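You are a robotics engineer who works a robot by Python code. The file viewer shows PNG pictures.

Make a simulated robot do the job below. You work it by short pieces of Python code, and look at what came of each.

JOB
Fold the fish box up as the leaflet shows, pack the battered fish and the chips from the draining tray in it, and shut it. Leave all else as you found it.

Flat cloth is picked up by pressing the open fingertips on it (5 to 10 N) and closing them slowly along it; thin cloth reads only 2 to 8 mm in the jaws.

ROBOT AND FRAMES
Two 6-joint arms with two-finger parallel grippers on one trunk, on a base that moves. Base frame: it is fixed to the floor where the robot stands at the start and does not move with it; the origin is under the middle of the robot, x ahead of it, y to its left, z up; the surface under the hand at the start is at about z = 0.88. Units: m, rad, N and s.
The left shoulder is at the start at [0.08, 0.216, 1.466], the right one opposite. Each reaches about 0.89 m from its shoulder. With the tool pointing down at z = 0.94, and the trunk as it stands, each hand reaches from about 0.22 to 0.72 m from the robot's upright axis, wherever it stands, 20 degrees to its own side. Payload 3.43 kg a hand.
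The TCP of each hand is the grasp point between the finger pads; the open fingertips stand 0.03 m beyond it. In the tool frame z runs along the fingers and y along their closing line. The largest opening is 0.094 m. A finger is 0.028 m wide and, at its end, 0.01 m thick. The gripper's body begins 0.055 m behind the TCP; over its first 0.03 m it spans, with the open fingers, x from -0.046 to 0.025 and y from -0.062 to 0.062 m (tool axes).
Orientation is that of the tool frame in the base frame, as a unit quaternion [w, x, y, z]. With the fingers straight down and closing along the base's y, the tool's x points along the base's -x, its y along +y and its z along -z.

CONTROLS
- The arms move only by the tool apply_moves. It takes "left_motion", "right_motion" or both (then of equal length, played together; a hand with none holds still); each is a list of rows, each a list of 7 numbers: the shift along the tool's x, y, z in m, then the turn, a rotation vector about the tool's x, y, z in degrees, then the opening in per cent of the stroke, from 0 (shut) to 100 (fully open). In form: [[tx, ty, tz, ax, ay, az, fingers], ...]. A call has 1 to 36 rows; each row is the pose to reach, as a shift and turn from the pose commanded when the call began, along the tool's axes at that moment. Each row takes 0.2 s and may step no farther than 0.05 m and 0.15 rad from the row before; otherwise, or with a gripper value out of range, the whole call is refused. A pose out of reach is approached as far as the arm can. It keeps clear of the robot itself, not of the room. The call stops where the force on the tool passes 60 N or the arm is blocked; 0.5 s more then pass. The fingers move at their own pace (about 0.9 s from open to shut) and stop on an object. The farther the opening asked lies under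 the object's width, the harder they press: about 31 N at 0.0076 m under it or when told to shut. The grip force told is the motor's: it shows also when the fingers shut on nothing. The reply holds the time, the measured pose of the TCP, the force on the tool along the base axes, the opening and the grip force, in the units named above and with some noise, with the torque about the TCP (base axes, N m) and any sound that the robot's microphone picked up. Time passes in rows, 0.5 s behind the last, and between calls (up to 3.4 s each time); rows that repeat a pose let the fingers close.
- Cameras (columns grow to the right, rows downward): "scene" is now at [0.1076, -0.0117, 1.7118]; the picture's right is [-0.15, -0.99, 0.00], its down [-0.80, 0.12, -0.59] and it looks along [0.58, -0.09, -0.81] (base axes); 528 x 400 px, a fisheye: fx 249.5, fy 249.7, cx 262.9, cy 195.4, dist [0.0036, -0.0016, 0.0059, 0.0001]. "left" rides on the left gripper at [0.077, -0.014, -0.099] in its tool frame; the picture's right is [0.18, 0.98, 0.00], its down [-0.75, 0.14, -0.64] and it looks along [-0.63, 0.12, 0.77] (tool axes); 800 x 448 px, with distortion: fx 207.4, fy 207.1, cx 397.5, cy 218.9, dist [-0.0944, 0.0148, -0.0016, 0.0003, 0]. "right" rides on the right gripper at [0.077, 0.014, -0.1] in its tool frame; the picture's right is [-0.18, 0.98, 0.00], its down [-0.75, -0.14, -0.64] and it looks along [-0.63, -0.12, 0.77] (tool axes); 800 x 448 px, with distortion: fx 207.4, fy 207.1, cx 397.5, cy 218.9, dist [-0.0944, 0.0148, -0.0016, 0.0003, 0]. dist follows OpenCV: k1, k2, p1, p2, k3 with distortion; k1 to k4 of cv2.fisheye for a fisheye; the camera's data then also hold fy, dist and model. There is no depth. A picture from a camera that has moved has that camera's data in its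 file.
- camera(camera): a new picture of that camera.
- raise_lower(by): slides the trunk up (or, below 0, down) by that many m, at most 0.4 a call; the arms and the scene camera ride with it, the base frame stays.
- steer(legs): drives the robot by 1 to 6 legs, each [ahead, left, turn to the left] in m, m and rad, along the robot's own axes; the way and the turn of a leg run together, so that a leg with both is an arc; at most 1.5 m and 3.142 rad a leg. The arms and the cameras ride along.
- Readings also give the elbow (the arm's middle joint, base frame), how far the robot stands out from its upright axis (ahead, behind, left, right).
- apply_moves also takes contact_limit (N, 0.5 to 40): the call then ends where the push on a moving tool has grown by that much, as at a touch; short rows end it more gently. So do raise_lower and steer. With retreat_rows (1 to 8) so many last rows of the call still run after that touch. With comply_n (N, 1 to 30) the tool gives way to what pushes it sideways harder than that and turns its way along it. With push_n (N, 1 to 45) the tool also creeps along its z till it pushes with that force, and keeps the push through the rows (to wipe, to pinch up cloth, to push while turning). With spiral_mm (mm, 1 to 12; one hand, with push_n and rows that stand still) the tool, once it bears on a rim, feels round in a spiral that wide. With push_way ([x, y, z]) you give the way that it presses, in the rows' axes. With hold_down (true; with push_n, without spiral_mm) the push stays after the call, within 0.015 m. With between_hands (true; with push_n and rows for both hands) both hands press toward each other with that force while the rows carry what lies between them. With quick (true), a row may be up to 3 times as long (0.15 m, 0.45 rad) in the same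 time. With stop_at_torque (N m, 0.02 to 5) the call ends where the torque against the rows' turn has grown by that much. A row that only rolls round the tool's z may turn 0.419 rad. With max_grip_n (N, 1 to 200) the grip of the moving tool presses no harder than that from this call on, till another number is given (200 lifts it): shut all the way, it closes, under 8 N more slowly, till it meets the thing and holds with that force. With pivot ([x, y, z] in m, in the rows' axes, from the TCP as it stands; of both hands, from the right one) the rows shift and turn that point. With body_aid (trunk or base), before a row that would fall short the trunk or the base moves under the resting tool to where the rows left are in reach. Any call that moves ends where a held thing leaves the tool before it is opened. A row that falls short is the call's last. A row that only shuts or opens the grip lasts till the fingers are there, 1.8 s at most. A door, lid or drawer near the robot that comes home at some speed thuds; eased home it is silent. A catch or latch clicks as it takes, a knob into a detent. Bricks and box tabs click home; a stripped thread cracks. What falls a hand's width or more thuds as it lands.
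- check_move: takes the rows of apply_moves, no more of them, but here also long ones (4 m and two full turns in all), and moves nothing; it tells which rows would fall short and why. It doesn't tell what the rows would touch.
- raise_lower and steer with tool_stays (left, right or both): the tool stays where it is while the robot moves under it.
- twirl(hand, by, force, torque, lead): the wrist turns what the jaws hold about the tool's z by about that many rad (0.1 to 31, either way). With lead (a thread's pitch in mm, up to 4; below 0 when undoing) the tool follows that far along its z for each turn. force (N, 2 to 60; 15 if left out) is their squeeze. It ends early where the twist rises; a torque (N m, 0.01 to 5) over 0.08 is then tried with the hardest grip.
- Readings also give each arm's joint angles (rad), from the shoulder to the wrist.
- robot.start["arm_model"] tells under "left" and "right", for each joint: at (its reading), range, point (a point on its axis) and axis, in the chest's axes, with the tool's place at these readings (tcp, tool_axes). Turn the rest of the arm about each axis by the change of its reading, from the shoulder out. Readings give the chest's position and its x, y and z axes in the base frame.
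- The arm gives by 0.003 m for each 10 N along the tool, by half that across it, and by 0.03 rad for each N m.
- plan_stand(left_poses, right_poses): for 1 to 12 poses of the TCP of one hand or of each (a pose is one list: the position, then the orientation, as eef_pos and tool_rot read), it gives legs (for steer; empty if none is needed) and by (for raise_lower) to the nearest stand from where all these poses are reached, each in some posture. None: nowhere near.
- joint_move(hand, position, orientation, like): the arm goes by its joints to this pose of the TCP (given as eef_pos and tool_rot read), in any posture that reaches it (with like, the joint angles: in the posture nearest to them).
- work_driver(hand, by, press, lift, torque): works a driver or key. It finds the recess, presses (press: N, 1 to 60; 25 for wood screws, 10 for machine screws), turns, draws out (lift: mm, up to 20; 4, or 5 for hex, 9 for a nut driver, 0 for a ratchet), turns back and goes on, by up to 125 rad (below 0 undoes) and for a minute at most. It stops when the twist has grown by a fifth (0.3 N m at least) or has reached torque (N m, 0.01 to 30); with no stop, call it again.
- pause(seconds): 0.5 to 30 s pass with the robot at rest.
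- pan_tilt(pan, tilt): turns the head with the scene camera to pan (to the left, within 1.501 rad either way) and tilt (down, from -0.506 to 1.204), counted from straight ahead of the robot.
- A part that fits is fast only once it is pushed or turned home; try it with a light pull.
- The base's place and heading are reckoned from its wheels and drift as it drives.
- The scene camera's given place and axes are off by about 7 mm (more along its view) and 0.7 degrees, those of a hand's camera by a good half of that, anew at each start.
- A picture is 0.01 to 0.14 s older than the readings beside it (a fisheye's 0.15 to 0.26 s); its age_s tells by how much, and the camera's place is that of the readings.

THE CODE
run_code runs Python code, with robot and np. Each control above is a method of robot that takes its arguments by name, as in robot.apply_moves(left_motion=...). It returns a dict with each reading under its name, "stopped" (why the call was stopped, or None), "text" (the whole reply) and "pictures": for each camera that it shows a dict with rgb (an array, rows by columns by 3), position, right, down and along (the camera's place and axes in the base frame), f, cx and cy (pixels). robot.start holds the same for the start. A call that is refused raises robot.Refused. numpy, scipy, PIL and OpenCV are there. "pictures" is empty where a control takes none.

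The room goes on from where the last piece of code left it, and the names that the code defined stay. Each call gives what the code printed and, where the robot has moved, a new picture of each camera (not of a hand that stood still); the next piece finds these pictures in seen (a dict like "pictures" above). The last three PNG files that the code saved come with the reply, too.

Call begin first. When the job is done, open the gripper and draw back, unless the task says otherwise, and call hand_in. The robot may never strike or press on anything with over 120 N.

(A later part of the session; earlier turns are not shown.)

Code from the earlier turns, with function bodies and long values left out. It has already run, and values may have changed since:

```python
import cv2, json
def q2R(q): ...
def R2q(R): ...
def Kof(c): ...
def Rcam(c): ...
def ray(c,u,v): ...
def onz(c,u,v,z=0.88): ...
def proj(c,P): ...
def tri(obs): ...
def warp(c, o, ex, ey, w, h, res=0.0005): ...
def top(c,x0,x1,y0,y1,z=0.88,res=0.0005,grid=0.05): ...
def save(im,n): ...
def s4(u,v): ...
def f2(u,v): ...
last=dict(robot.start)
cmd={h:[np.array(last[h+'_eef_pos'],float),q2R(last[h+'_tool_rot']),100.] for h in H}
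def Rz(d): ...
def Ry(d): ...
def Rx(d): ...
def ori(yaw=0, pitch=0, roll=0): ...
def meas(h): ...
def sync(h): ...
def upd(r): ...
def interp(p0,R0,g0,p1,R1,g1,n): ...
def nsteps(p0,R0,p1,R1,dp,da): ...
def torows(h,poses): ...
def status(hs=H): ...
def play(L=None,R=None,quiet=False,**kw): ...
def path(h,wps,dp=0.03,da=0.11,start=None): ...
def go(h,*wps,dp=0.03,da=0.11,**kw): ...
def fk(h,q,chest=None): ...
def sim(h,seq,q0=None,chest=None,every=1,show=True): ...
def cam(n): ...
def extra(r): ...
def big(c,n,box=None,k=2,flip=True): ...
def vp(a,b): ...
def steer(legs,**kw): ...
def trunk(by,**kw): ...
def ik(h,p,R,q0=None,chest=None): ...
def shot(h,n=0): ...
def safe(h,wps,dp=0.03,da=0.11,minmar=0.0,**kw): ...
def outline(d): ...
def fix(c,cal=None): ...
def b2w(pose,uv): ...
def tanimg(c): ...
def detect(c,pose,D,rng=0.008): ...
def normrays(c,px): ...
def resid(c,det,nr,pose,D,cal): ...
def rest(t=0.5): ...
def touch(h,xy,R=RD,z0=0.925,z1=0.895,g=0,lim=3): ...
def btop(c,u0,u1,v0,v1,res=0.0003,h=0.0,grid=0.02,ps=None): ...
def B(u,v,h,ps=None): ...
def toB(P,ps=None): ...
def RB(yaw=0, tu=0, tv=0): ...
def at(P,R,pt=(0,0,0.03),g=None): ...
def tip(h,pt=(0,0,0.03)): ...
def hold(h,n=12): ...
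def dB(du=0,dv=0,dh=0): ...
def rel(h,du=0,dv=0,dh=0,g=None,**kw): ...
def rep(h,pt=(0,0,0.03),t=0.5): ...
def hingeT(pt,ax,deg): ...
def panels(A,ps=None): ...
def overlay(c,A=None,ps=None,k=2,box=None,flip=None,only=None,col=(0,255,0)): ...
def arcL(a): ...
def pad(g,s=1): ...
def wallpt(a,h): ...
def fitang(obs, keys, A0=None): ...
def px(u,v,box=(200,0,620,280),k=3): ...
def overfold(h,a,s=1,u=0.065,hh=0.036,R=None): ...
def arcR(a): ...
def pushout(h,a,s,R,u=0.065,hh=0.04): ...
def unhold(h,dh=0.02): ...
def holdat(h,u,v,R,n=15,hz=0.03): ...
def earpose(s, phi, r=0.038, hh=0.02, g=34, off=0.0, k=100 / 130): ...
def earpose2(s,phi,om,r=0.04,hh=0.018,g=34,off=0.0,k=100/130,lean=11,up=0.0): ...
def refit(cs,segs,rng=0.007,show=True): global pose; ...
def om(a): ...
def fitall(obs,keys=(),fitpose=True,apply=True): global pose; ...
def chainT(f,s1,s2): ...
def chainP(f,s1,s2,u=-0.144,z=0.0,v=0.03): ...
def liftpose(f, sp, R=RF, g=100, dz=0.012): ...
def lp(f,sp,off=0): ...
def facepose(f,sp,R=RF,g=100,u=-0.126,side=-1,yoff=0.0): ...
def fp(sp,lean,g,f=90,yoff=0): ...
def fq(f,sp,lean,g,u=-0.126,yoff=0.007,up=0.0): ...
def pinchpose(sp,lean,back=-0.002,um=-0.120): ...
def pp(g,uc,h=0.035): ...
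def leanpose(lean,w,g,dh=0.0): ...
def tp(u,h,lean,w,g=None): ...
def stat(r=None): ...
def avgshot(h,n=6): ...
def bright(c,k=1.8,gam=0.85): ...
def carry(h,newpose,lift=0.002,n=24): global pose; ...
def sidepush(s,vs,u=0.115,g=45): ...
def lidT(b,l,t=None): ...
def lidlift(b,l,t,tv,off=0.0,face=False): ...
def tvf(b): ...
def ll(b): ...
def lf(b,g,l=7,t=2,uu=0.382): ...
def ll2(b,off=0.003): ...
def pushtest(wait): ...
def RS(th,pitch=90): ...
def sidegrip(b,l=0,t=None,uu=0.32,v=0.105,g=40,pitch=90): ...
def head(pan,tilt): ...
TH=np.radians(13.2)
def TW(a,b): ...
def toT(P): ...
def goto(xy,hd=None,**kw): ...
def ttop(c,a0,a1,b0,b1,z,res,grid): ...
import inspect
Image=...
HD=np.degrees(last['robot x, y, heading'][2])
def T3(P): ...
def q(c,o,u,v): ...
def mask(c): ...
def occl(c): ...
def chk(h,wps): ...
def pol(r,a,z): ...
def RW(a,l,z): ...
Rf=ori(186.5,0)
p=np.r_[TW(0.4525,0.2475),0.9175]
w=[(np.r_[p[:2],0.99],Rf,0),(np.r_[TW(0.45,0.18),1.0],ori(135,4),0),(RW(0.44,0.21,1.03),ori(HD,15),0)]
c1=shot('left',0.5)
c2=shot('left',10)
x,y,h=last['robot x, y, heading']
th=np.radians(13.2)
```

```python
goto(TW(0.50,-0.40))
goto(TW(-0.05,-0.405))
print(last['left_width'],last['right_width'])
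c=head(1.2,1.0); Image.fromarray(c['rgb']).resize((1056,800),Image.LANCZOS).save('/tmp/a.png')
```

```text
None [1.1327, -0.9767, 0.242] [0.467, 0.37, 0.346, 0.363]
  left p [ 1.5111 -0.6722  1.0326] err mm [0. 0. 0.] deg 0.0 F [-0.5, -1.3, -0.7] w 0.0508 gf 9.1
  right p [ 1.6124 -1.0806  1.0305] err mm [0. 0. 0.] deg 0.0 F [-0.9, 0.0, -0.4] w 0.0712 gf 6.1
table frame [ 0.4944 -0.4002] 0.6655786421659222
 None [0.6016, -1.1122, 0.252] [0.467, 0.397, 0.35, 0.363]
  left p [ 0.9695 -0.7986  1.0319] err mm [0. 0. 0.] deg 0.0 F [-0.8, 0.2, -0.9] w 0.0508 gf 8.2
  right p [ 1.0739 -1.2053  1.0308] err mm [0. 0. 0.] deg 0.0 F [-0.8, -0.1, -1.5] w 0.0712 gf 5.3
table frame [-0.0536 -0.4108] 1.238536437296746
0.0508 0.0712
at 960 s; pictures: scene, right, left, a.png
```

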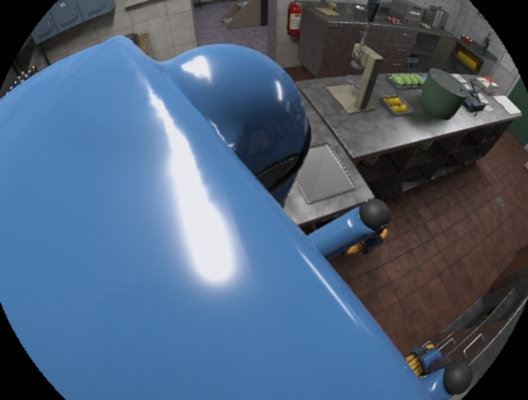

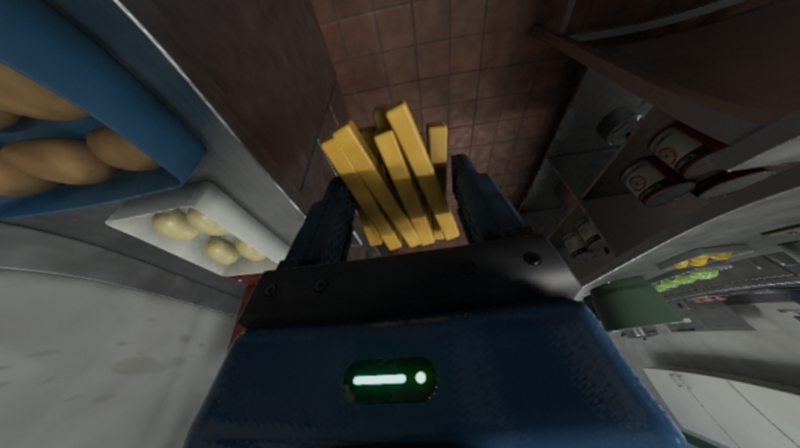

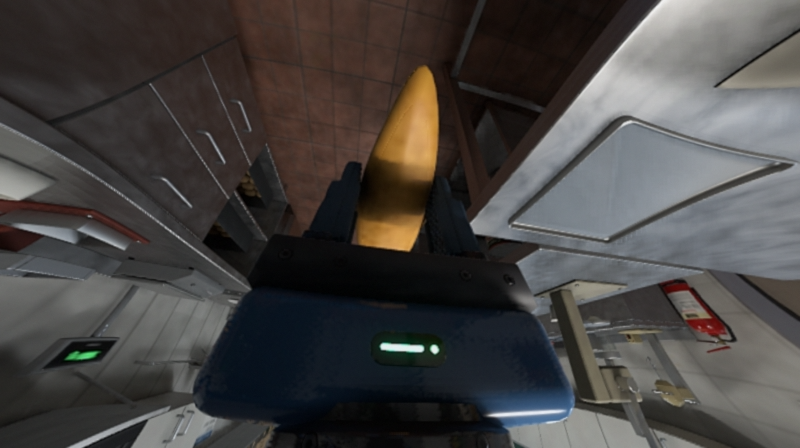

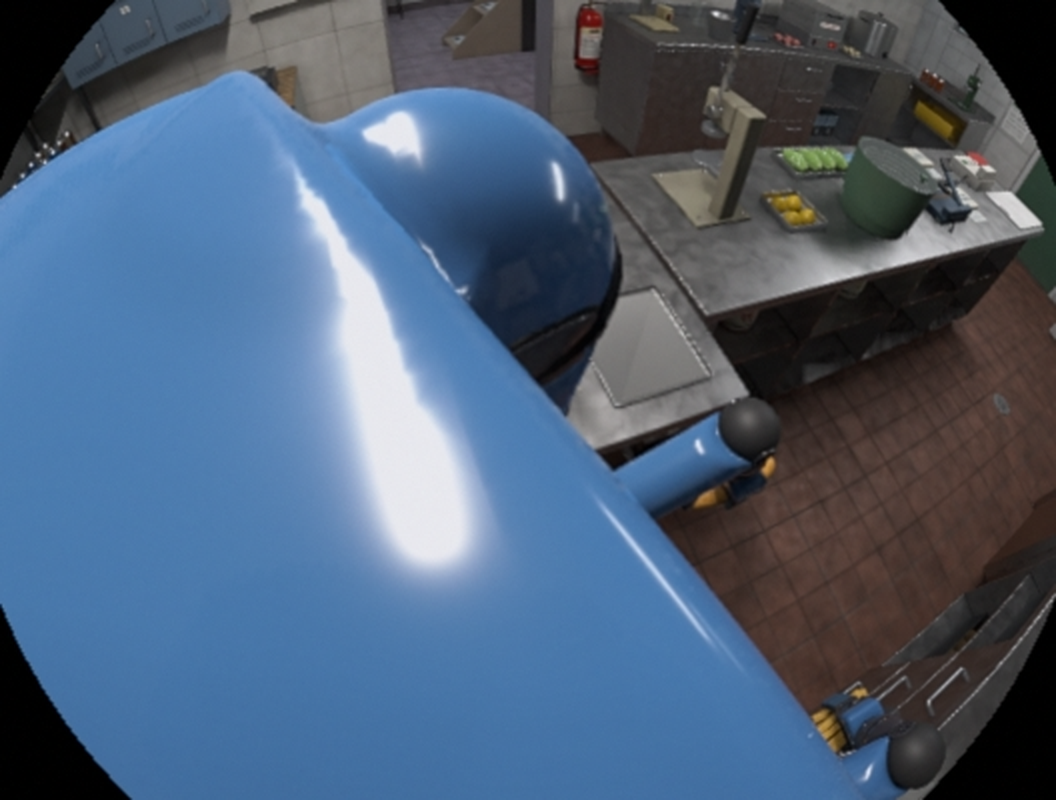

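```python
head(0.3,0.95)
goto(TW(-0.54,-0.40),TH)
print(last['left_width'],last['right_width'])
c=head(0.5,0.9)
im=c['rgb'].copy()
for P in [np.r_[TW(0,0),0.88],np.r_[TW(0.243,0.118),1.137],[0.62,-0.137,1.137],[0.481,-0.19,0.88]]:
    u,v=proj(c,P)[0]; cv2.circle(im,(int(u),int(v)),2,(255,0,0),-1)
Image.fromarray(im).resize((1056,800),Image.LANCZOS).save('/tmp/a.png')
```

```text
None [0.1171, -1.2139, 0.24] [0.467, 0.371, 0.347, 0.355]
  left p [ 0.4908 -0.9088  1.0316] err mm [0. 0. 0.] deg 0.0 F [0.2, 0.3, -0.8] w 0.0508 gf 8.6
  right p [ 0.5892 -1.3162  1.0304] err mm [0. 0. 0.] deg 0.0 F [0.5, 0.1, -1.3] w 0.0712 gf 5.5
table frame [-0.5485 -0.3992] 0.5509870831397574
0.0508 0.0712
at 967 s; pictures: scene, right, left, a.png
```

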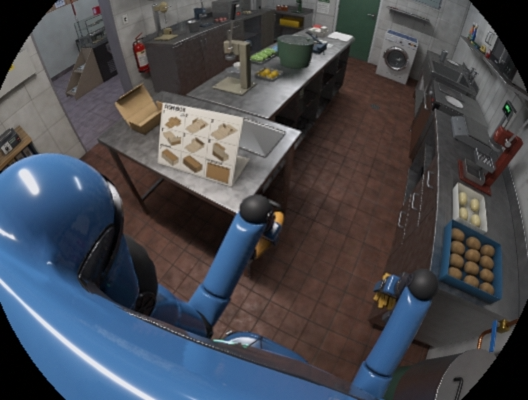

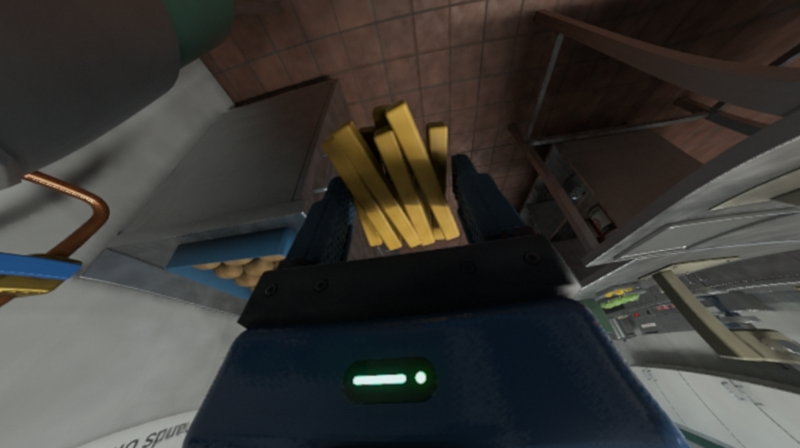

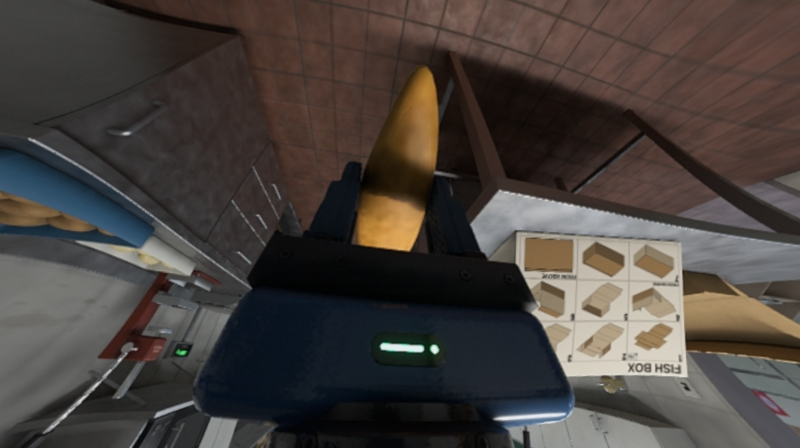

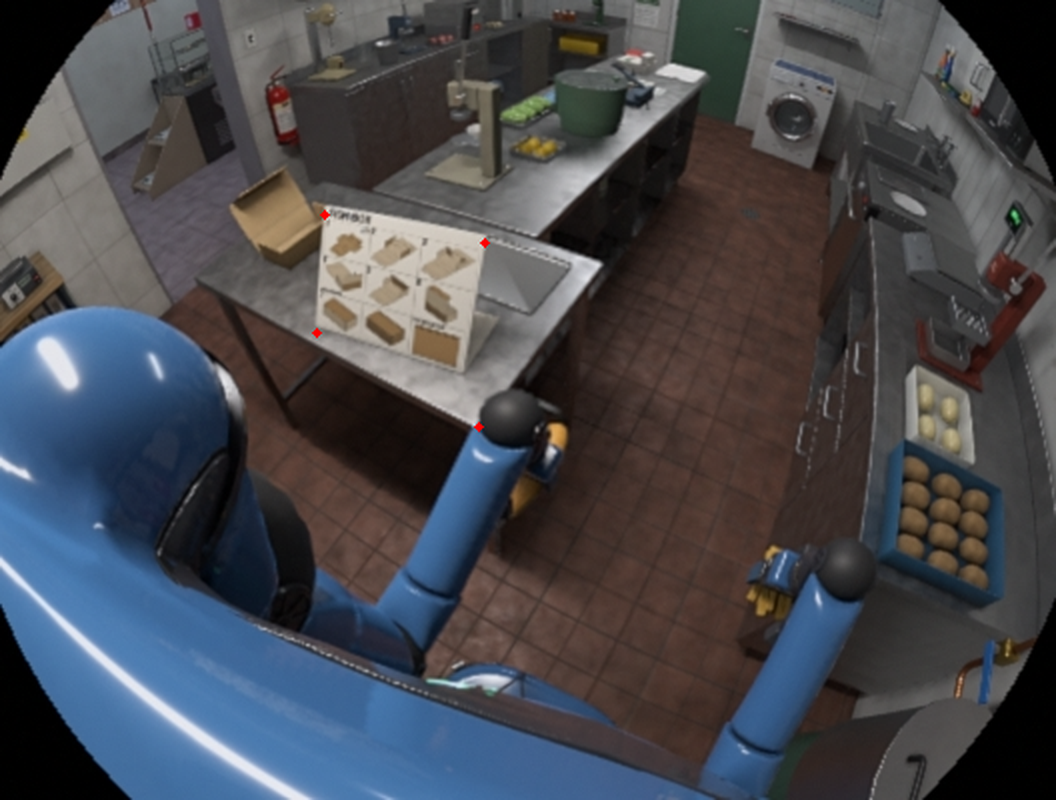

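```python
head(0.1,0.95)
goto(TW(-0.54,0.25),TH)
goto(TW(-0.53,0.86),TH)
print(last['left_width'],last['right_width'])
c=head(0.0,0.9)
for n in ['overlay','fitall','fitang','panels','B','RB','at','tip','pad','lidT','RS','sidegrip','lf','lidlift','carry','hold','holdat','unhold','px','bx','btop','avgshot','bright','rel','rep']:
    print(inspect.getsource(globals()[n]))
```

```text
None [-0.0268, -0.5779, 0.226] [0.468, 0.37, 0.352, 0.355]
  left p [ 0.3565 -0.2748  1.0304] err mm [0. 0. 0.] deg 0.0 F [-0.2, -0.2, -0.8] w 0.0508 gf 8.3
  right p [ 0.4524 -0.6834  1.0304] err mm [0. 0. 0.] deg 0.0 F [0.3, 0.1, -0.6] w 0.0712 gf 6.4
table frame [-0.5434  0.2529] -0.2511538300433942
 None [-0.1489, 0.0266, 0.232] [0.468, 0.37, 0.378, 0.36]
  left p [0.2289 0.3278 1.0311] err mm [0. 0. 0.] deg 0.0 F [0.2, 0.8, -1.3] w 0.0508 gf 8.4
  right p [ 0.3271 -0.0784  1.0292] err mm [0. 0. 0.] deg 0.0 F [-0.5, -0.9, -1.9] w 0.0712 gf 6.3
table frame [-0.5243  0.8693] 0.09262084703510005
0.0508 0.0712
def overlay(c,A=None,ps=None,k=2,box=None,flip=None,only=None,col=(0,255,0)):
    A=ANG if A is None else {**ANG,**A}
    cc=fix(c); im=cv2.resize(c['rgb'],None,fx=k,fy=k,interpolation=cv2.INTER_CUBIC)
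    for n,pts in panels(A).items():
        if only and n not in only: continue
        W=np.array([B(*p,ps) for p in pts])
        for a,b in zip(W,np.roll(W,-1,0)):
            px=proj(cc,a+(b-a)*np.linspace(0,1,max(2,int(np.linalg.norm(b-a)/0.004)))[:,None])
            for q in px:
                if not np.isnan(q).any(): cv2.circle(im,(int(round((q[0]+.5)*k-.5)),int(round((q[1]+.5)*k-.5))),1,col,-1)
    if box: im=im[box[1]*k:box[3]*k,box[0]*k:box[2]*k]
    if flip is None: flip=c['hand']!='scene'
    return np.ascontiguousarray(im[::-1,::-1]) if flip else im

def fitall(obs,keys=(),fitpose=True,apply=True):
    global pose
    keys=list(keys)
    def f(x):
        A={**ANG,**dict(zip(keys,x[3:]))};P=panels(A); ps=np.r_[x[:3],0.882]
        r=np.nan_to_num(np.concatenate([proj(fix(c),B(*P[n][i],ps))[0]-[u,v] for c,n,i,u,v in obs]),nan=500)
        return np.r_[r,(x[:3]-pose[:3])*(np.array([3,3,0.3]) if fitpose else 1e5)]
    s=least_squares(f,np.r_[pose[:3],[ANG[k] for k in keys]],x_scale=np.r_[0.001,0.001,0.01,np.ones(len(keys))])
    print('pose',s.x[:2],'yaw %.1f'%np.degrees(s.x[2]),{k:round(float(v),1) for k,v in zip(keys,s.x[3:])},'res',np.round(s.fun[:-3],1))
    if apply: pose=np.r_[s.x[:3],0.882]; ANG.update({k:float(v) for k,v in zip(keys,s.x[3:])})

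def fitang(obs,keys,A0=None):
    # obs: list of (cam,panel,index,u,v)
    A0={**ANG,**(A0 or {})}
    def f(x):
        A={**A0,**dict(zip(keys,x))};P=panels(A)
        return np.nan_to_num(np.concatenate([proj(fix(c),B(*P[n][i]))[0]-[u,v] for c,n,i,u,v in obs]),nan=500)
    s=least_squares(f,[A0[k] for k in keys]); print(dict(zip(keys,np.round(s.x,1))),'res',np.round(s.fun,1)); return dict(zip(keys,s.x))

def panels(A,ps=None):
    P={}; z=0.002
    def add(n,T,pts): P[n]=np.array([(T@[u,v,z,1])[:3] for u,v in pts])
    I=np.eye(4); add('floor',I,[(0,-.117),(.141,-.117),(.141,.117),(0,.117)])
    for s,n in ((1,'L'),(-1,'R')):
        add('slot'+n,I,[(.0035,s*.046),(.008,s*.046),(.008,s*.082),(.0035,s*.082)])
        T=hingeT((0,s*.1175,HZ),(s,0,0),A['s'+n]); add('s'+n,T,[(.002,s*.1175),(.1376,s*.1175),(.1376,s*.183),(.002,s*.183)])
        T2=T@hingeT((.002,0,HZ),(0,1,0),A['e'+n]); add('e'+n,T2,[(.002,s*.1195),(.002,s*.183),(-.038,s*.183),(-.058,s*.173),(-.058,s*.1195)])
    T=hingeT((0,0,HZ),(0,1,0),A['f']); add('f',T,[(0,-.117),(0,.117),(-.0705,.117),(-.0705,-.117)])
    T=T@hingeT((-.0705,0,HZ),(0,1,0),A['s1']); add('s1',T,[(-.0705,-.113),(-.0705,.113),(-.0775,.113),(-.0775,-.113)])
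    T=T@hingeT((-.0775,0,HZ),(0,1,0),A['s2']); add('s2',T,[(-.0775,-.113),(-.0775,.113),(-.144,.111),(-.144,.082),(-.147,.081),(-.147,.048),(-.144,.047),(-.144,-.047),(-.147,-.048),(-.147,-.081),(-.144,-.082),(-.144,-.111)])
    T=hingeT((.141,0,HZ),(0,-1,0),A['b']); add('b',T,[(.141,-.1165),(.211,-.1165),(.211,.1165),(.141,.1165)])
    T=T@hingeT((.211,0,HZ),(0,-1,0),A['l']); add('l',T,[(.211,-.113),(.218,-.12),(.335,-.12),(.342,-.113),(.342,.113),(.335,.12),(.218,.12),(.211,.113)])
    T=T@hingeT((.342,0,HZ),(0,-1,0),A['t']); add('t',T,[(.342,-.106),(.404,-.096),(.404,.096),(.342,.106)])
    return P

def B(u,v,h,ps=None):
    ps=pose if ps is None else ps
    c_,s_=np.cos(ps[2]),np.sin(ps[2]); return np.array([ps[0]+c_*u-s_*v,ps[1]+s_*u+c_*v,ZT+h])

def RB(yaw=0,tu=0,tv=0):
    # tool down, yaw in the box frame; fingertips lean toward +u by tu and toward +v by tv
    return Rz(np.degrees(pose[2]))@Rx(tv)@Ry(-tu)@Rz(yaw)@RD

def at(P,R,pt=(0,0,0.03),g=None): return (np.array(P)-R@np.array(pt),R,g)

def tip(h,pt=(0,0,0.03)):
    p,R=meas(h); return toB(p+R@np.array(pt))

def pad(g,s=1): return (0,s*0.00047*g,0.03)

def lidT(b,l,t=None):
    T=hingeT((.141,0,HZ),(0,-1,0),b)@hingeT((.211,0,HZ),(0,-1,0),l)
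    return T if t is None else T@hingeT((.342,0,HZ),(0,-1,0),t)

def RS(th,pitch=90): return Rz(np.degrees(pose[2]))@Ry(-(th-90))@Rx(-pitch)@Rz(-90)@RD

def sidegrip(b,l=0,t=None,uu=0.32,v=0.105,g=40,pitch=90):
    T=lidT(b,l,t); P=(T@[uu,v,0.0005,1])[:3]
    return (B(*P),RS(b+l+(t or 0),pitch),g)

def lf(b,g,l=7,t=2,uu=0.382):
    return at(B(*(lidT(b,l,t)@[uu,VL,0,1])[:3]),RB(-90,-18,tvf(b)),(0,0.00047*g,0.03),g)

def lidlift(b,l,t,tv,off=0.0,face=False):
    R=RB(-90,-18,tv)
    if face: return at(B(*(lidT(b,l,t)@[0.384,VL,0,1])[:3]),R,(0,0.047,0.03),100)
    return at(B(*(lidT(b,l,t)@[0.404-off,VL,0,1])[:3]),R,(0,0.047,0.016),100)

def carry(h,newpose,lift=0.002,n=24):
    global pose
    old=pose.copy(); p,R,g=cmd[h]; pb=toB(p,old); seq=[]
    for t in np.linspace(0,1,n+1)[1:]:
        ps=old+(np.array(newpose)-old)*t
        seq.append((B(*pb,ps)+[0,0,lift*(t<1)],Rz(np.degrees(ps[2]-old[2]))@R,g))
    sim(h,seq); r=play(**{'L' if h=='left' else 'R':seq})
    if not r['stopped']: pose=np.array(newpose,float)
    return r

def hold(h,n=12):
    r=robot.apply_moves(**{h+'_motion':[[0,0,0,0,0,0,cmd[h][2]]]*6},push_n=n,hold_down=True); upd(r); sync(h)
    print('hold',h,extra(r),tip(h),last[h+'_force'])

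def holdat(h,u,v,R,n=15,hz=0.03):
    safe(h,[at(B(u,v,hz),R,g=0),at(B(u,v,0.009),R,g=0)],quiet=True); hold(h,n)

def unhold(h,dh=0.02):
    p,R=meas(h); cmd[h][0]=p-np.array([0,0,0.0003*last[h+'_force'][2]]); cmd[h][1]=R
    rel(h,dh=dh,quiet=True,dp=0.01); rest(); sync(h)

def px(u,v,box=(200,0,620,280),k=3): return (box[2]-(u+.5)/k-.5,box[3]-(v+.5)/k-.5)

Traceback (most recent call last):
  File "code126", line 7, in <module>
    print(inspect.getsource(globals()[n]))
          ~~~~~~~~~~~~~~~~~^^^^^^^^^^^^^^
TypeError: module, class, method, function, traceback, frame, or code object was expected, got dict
at 980 s; pictures: scene, right, left
```

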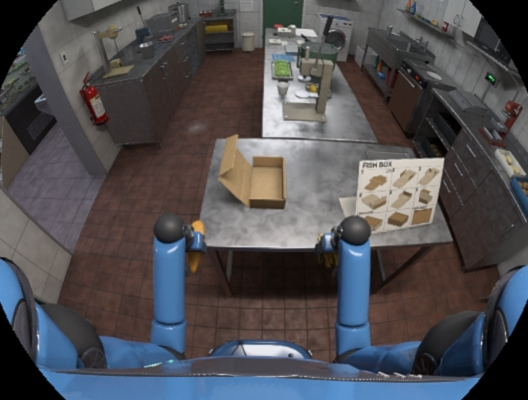

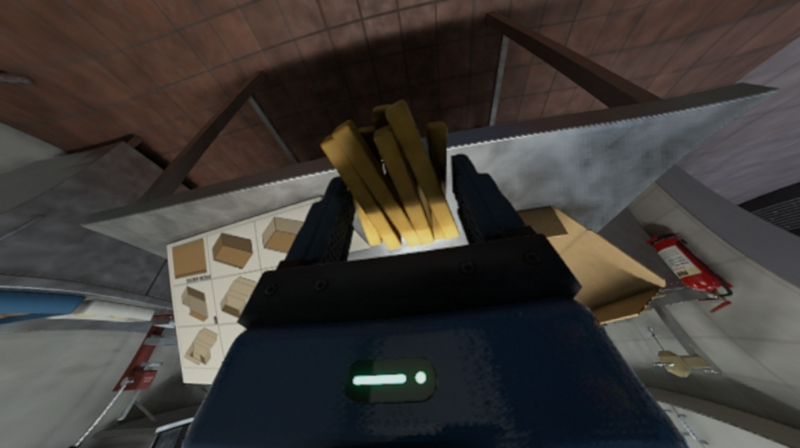

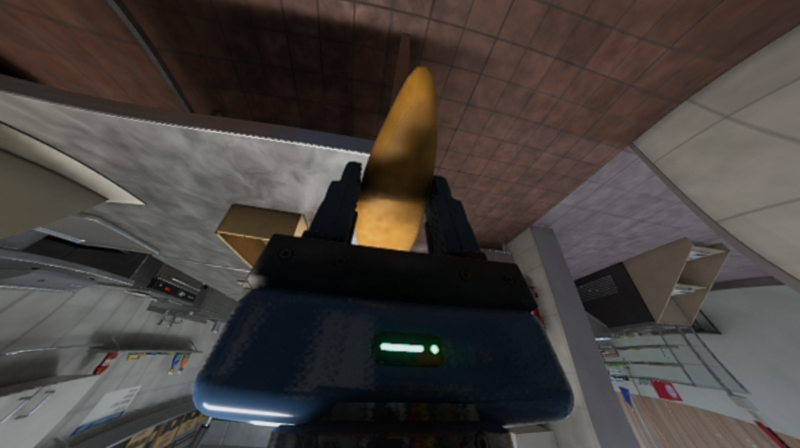

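```python
HD=np.degrees(last['robot x, y, heading'][2])
wl=[(RW(0.42,0.33,1.03),ori(HD,15),0)]; wr=[(RW(0.44,-0.12,1.03),ori(HD,12),0)]
sim('left',path('left',wl)); sim('right',path('right',wr)); chk('left',wl); chk('right',wr)
safe('left',wl,dp=0.015); safe('right',wr,dp=0.015)
goto(TW(-0.315,0.87),TH)
c=head(0.0,0.98)
Image.fromarray(overlay(c,k=5,box=(170,90,350,240))).save('/tmp/a.png')
```

```text
left rows 5 worst margin,row,joint (0.165, 4, 5) err 0.0000 jump 0.08 q end [ 0.38 -0.06  0.    2.14  0.1  -1.84 -0.34]
right rows 4 worst margin,row,joint (0.119, 3, 5) err 0.0000 jump 0.07 q end [-0.3   0.01  0.    2.08 -0.06 -1.89  0.27]
every row is in reach
every row is in reach
  left p [0.1815 0.447  1.0299] err mm [-1.6  1.8 -0.1] deg 0.3 F [-0.2, -0.7, -1.6] w 0.0508 gf 8.3
  right p [0.3068 0.013  1.0301] err mm [-0.1  0.9  0.1] deg 0.3 F [-0.4, 0.7, -0.7] w 0.0712 gf 6.3
 None [0.0548, 0.0748, 0.235] [0.472, 0.381, 0.382, 0.36]
  left p [0.3859 0.4974 1.0294] err mm [0. 0. 0.] deg 0.0 F [0.7, -1.1, -0.2] w 0.0508 gf 9.2
  right p [0.5106 0.062  1.0308] err mm [0. 0. 0.] deg 0.0 F [-0.2, 0.1, -0.8] w 0.0712 gf 5.6
table frame [-0.3149  0.8697] 0.2645081855743456
at 988 s; pictures: scene, right, left, a.png
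```

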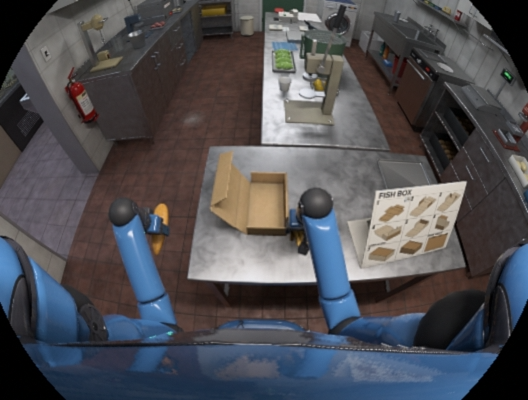

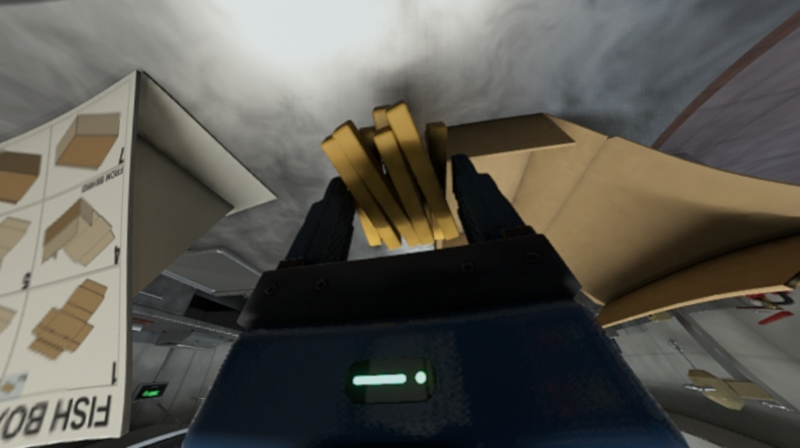

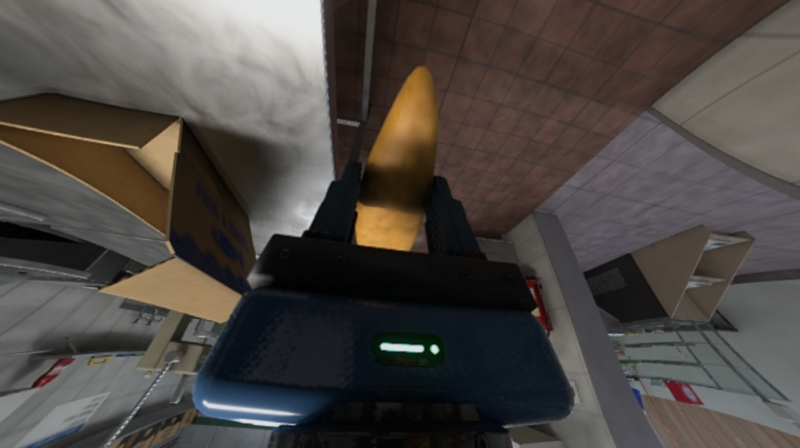

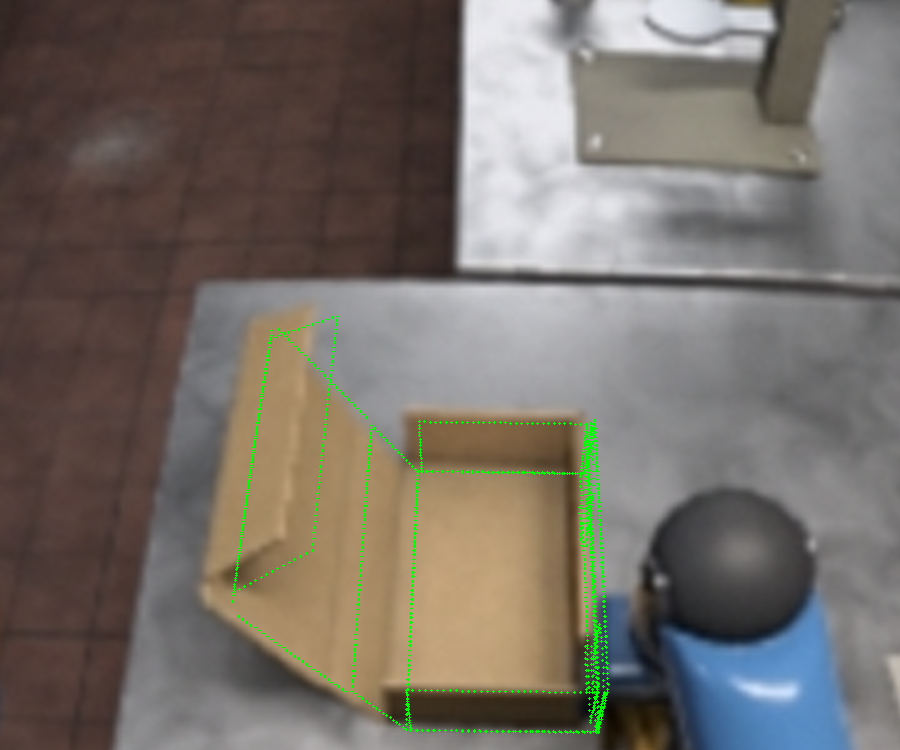

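```python
cL=shot('left',0.5); cR=shot('right')
Image.fromarray(overlay(cL,k=4,box=(0,70,280,340),flip=False)).save('/tmp/a.png')
Image.fromarray(overlay(cR,k=3,box=(420,90,800,350),flip=False)).save('/tmp/b.png')
```

```text
at 988 s; pictures: scene, a.png, b.png
```

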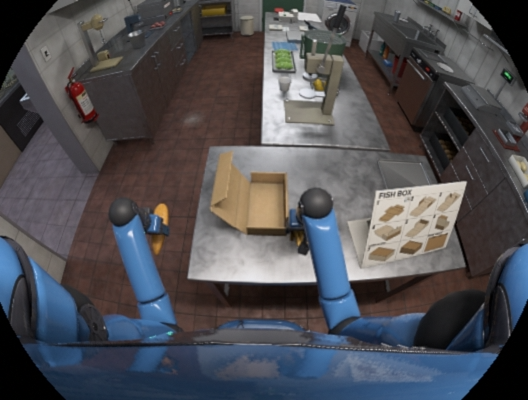

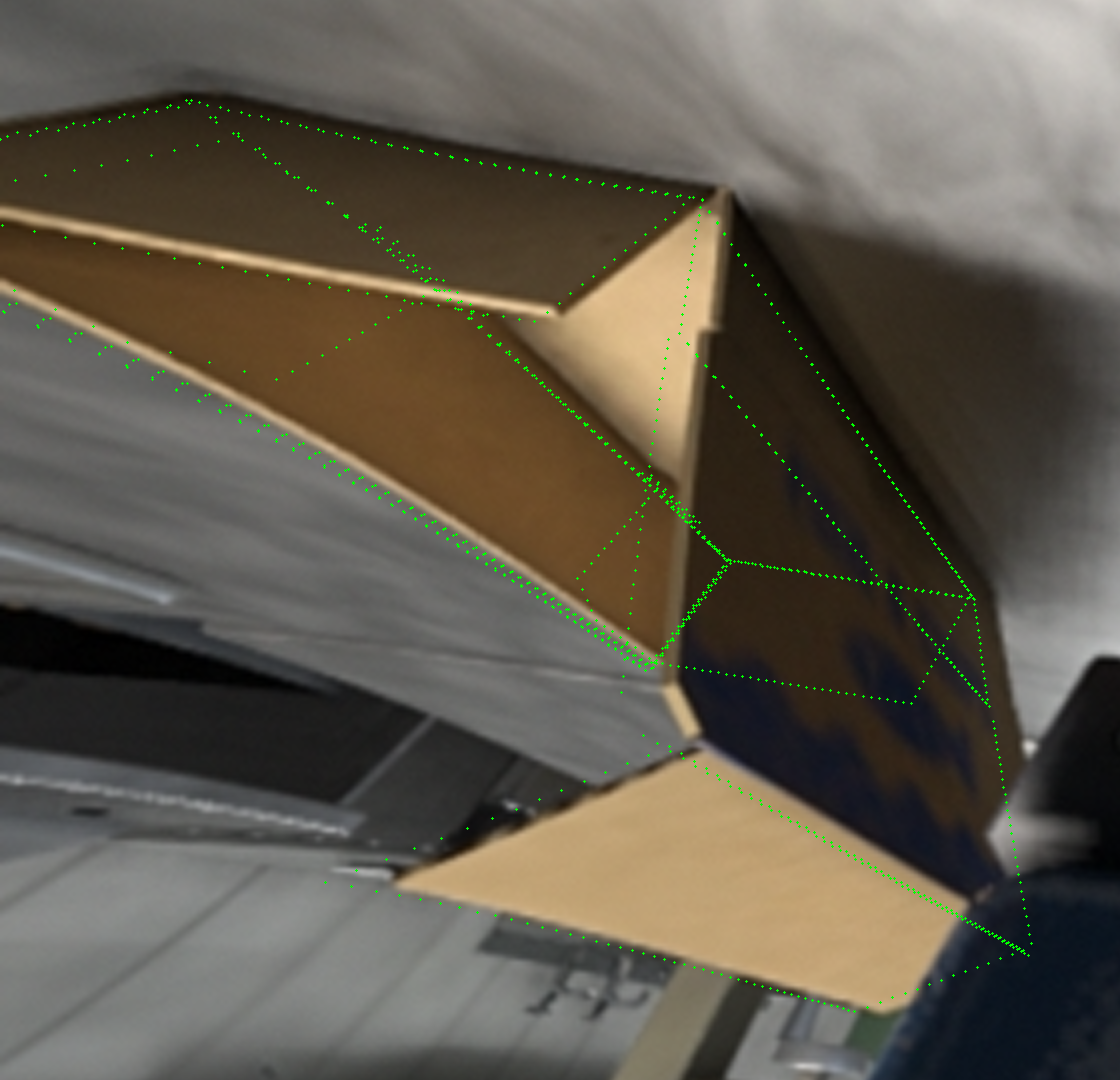

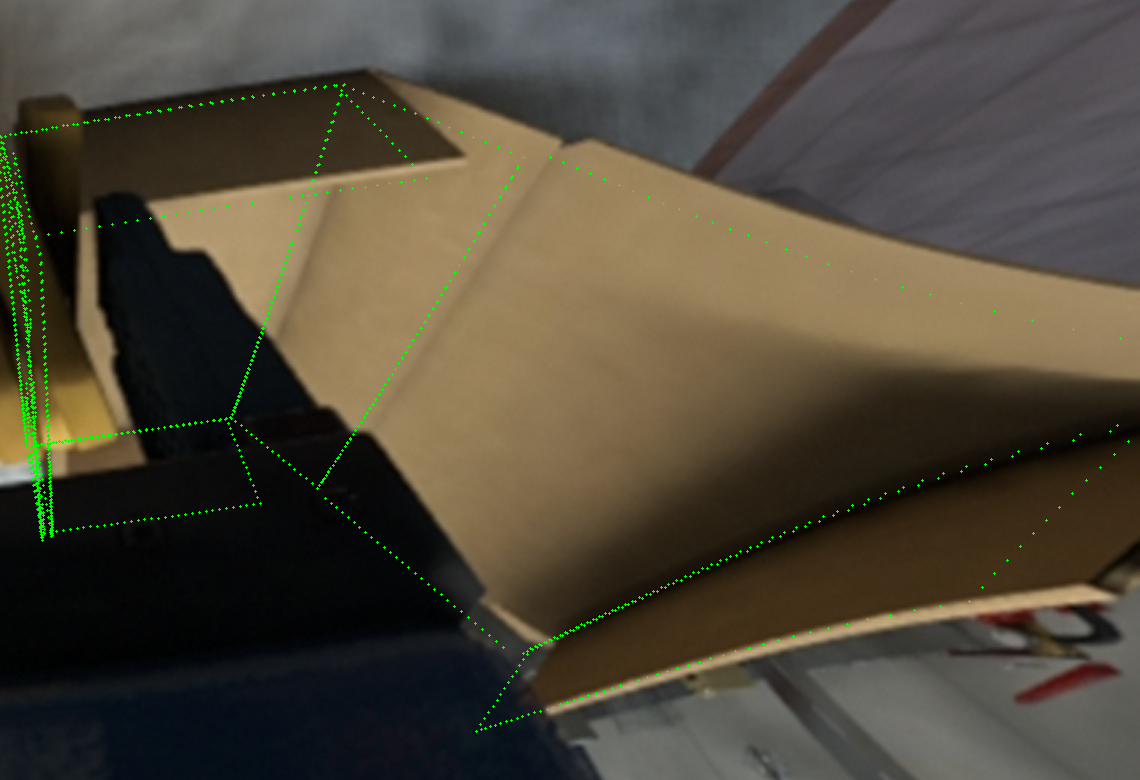

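```python
def o(c,n,i,u,v,org,k): return (c,n,i,org[0]+(u+.5)/k-.5,org[1]+(v+.5)/k-.5)
obs=[o(cL,'sL',2,553,316,(0,70),4),o(cL,'b',3,718,195,(0,70),4),o(cL,'t',2,395,880,(0,70),4),o(cL,'l',5,668,685,(0,70),4),o(cL,'b',2,706,330,(0,70),4),o(cL,'t',1,890,1010,(0,70),4),
     o(cR,'sL',2,465,160,(420,90),3),o(cR,'sL',1,368,73,(420,90),3),o(cR,'b',2,562,143,(420,90),3),o(cR,'t',2,1100,592,(420,90),3)]
fitall(obs,['b','l','t'])
w=[(B(0.04,0.05,0.15),RB(-90,0,-10),0),(B(0.06,-0.01,0.14),RB(-90,0,-5),0)]
print(RB(-90,0,-10),cmd['right'][1])
sim('right',path('right',w))
```

```text
pose [0.6592 0.1299] yaw 102.6 {'b': 59.8, 'l': -1.2, 't': 87.6} res [ 1.9 -0.1  1.9 -0.4 -1.3 -0.5  1.2  0.   0.1 -0.9 -1.   0.6 -1.3  1.2 -1.2 -0.5 -0.9 -0.2  0.4 -1.3]
[[-0.961  -0.2187  0.1694]
 [-0.2154  0.9758  0.038 ]
 [-0.1736 -0.     -0.9848]] [[-0.9505 -0.2337  0.2047]
 [-0.2287  0.9723  0.0483]
 [-0.2103 -0.0009 -0.9776]]
right rows 8 worst margin,row,joint (0.121, 0, 5) err 0.0000 jump 0.14 q end [-0.35  0.58  0.    1.24 -0.03 -1.73  0.36]
at 988 s; pictures: none, as the robot has not moved
```

```python
safe('right',w,dp=0.015)
cR2=shot('right',0.7)
Image.fromarray(overlay(cR2,k=2,flip=False)).save('/tmp/a.png')
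```

```text
right p [0.6578 0.1908 1.0218] err mm [2.  0.1 1.8] deg 0.5 F [-0.8, 0.0, -0.8] w 0.0712 gf 5.7
at 992 s; pictures: scene, right, a.png
```

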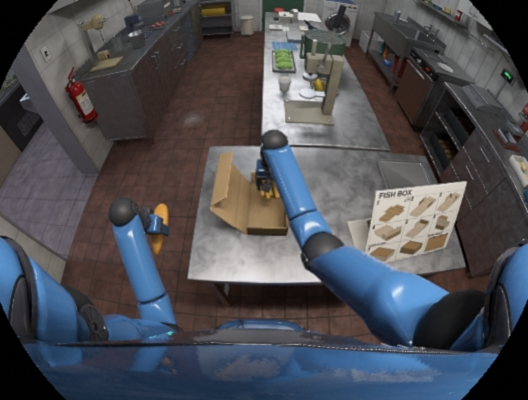

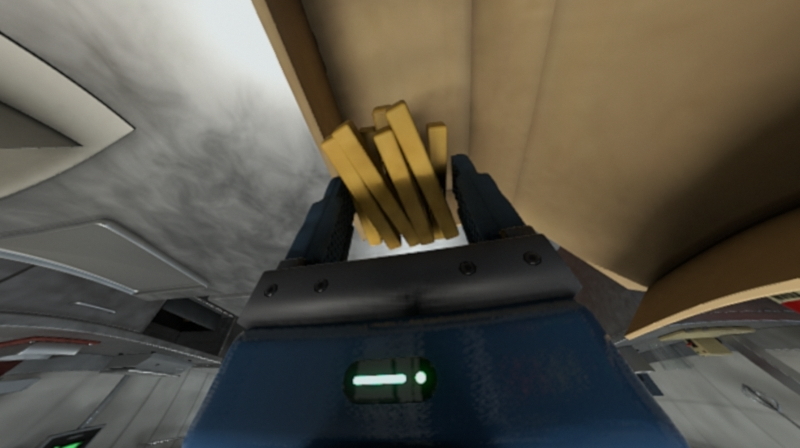

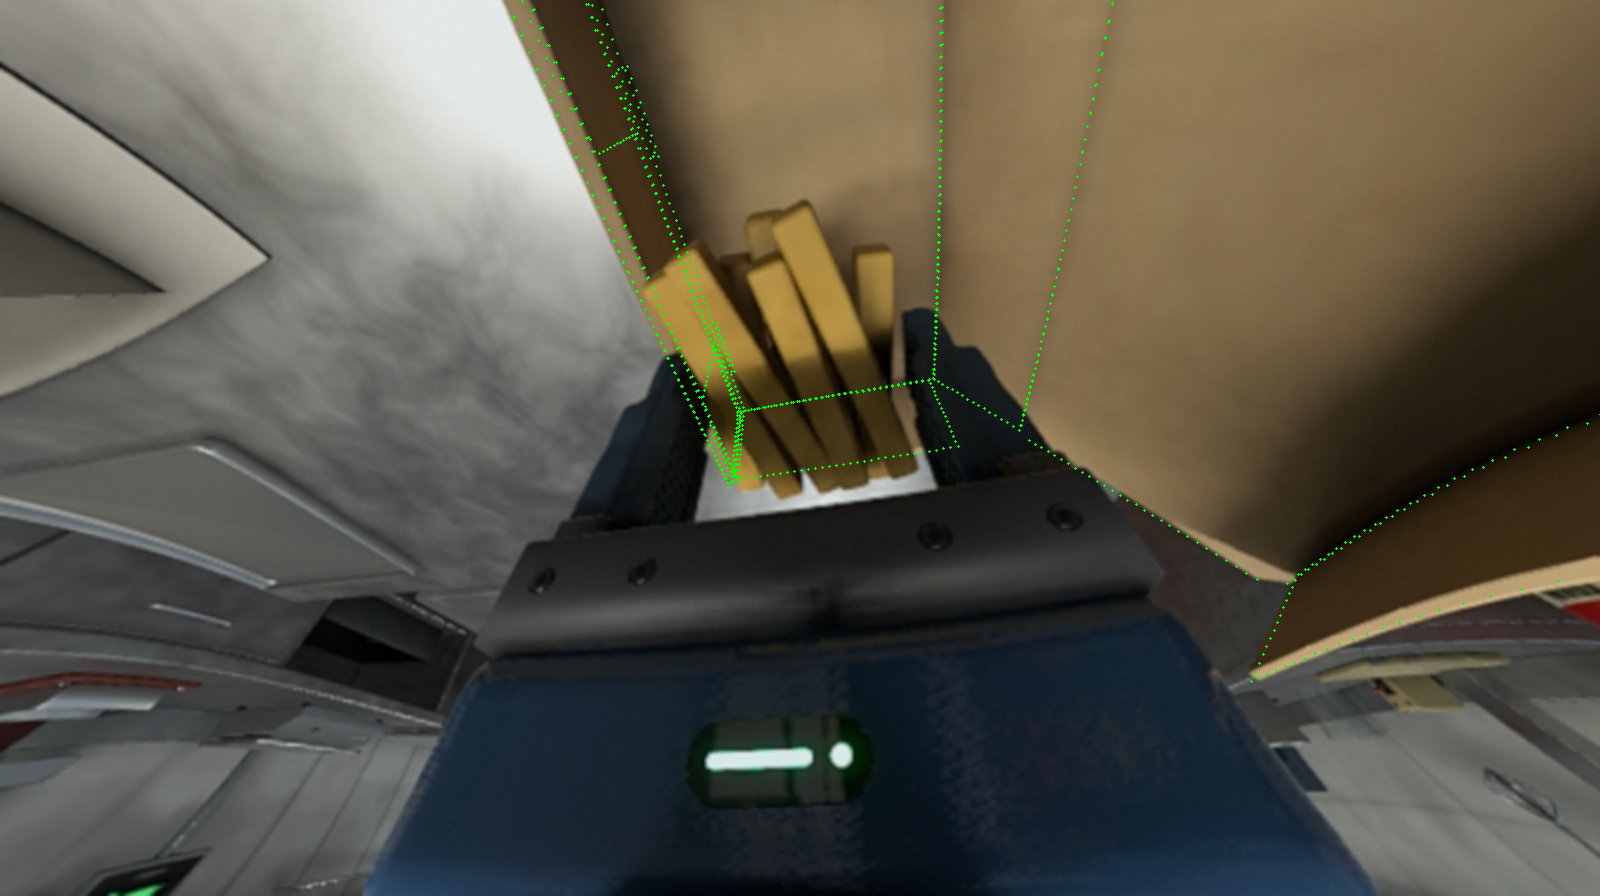

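```python
R0=RB(-90)
safe('right',[(B(0.086,0,0.115),R0,0),(B(0.086,0,0.05),R0,0)],dp=0.012)
rest(0.5); print(toB(meas('right')[0]),last['right_mean force'])
r=safe('right',[(B(0.086,0,0.033),R0,0)],dp=0.001,contact_limit=2.5)
c=shot('right',0.7); print(toB(meas('right')[0]),last['right_mean force'])
Image.fromarray(overlay(c,k=2,flip=False)).save('/tmp/a.png')
```

```text
right p [0.6423 0.2156 0.9286] err mm [ 1.9  1.7 -1.4] deg 0.3 F [-0.3, -0.5, -0.7] w 0.0712 gf 6.3
[ 0.0871 -0.0018  0.0487] [-0.1, -0.28, -0.98]
  > stopped in row 16 (right hand): the force on the tool changed by as much as was asked; the commanded pose now lies on the row's line, as far along as the tool got
STOPPED stopped in row 16 (right hand): the force on the tool changed by as much as was asked; the commanded pose now lies on the row's line, as far along as the tool got
  right p [0.6427 0.2143 0.9169] err mm [0. 0. 0.] deg 0.0 F [0.7, 0.1, -0.6] w 0.0712 gf 6.5
[ 0.0859 -0.0022  0.0369] [0.24, 0.3, -0.9]
at 1000 s; pictures: scene, right, a.png
```

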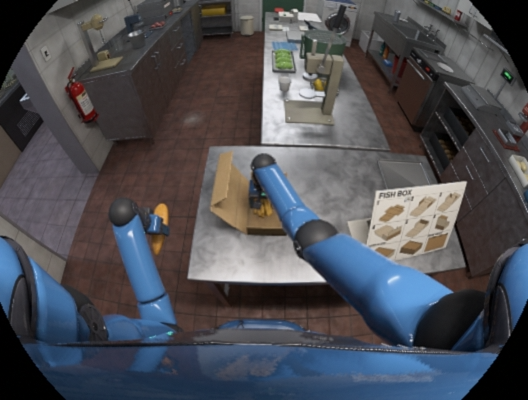

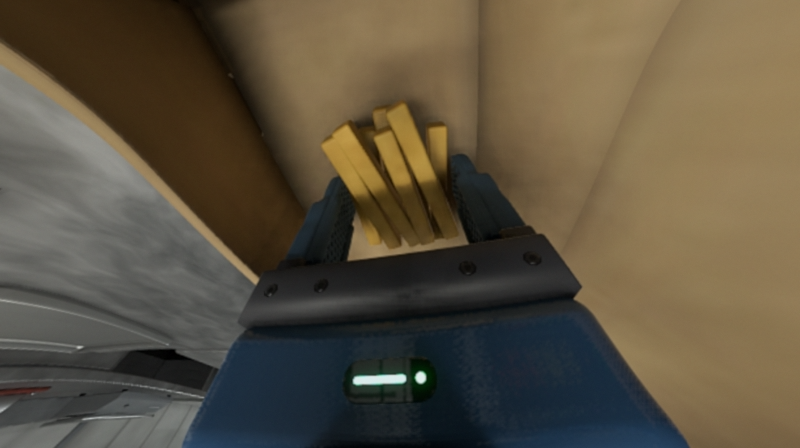

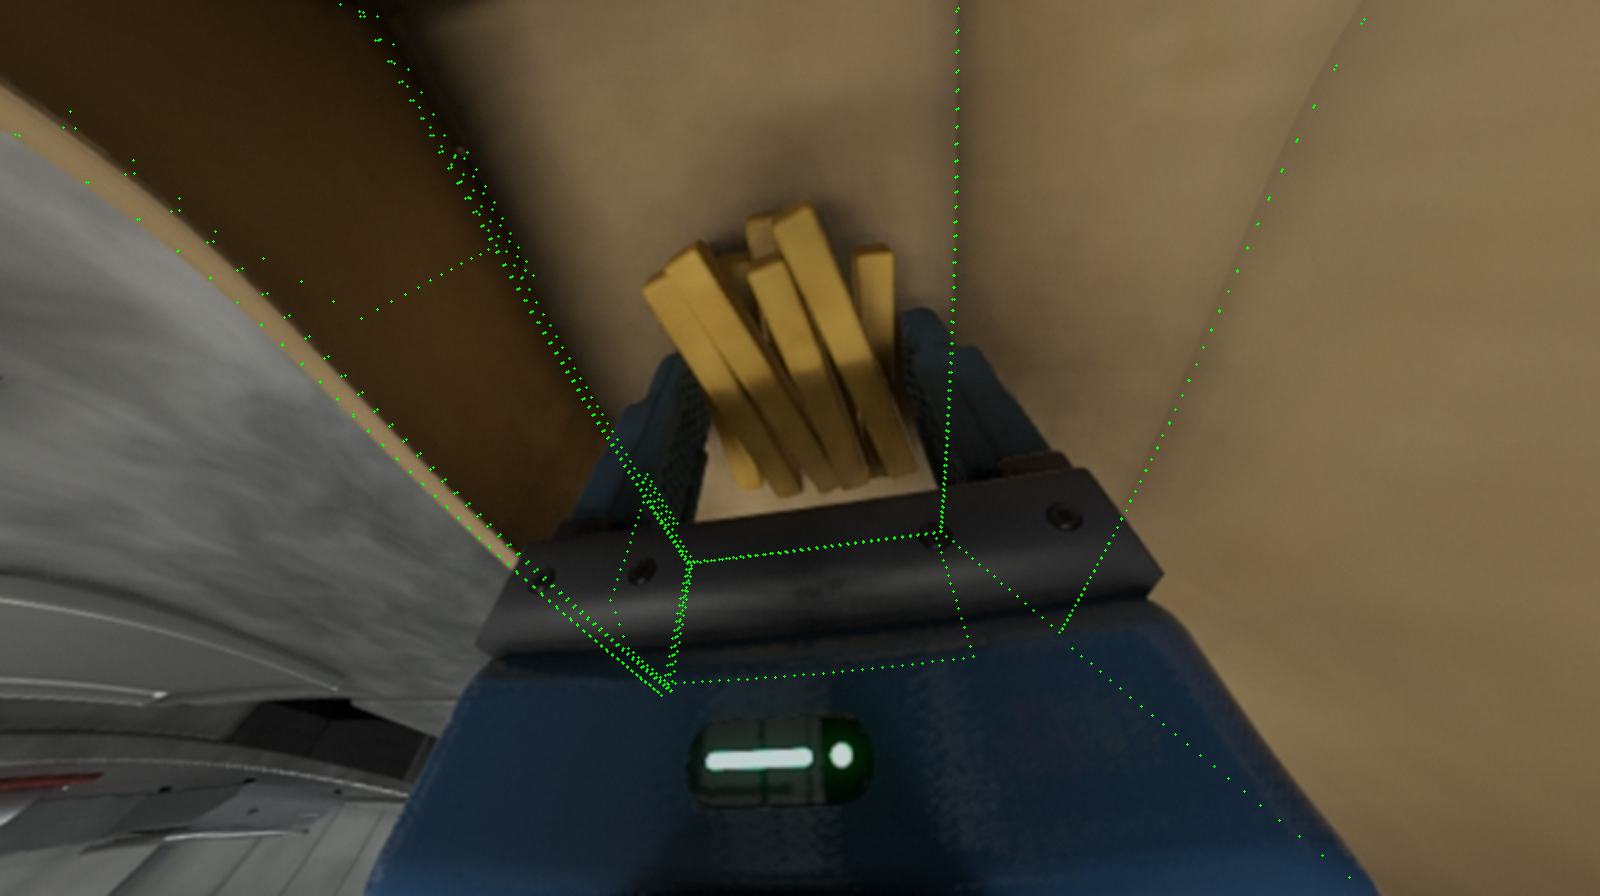

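```python
p,R,_=cmd['right']; p=p-[0,0,0.0007]
play(R=[(p,R,90)]*6); rest(0.5)
safe('right',[(p+[0,0,0.045],R,90)],dp=0.008)
safe('right',[(B(0.075,-0.01,0.135),RB(-90,0,-3),90)],dp=0.015)
cR3=shot('right',0.7)
Image.fromarray(overlay(cR3,k=2,flip=False)).save('/tmp/a.png')
```

```text
right p [0.6418 0.2137 0.917 ] err mm [-0.9 -0.6  0.8] deg 0.0 F [0.1, 1.1, -0.8] w 0.0842 gf 0.0
  right p [0.6429 0.2136 0.96  ] err mm [ 0.2 -0.7 -1.2] deg 0.0 F [0.1, 0.4, 0.4] w 0.0842 gf 0.0
  right p [0.6518 0.2054 1.0152] err mm [-0.7  0.1  0.2] deg 0.6 F [0.4, -0.5, -0.5] w 0.0842 gf 0.1
at 1006 s; pictures: scene, right, a.png
```

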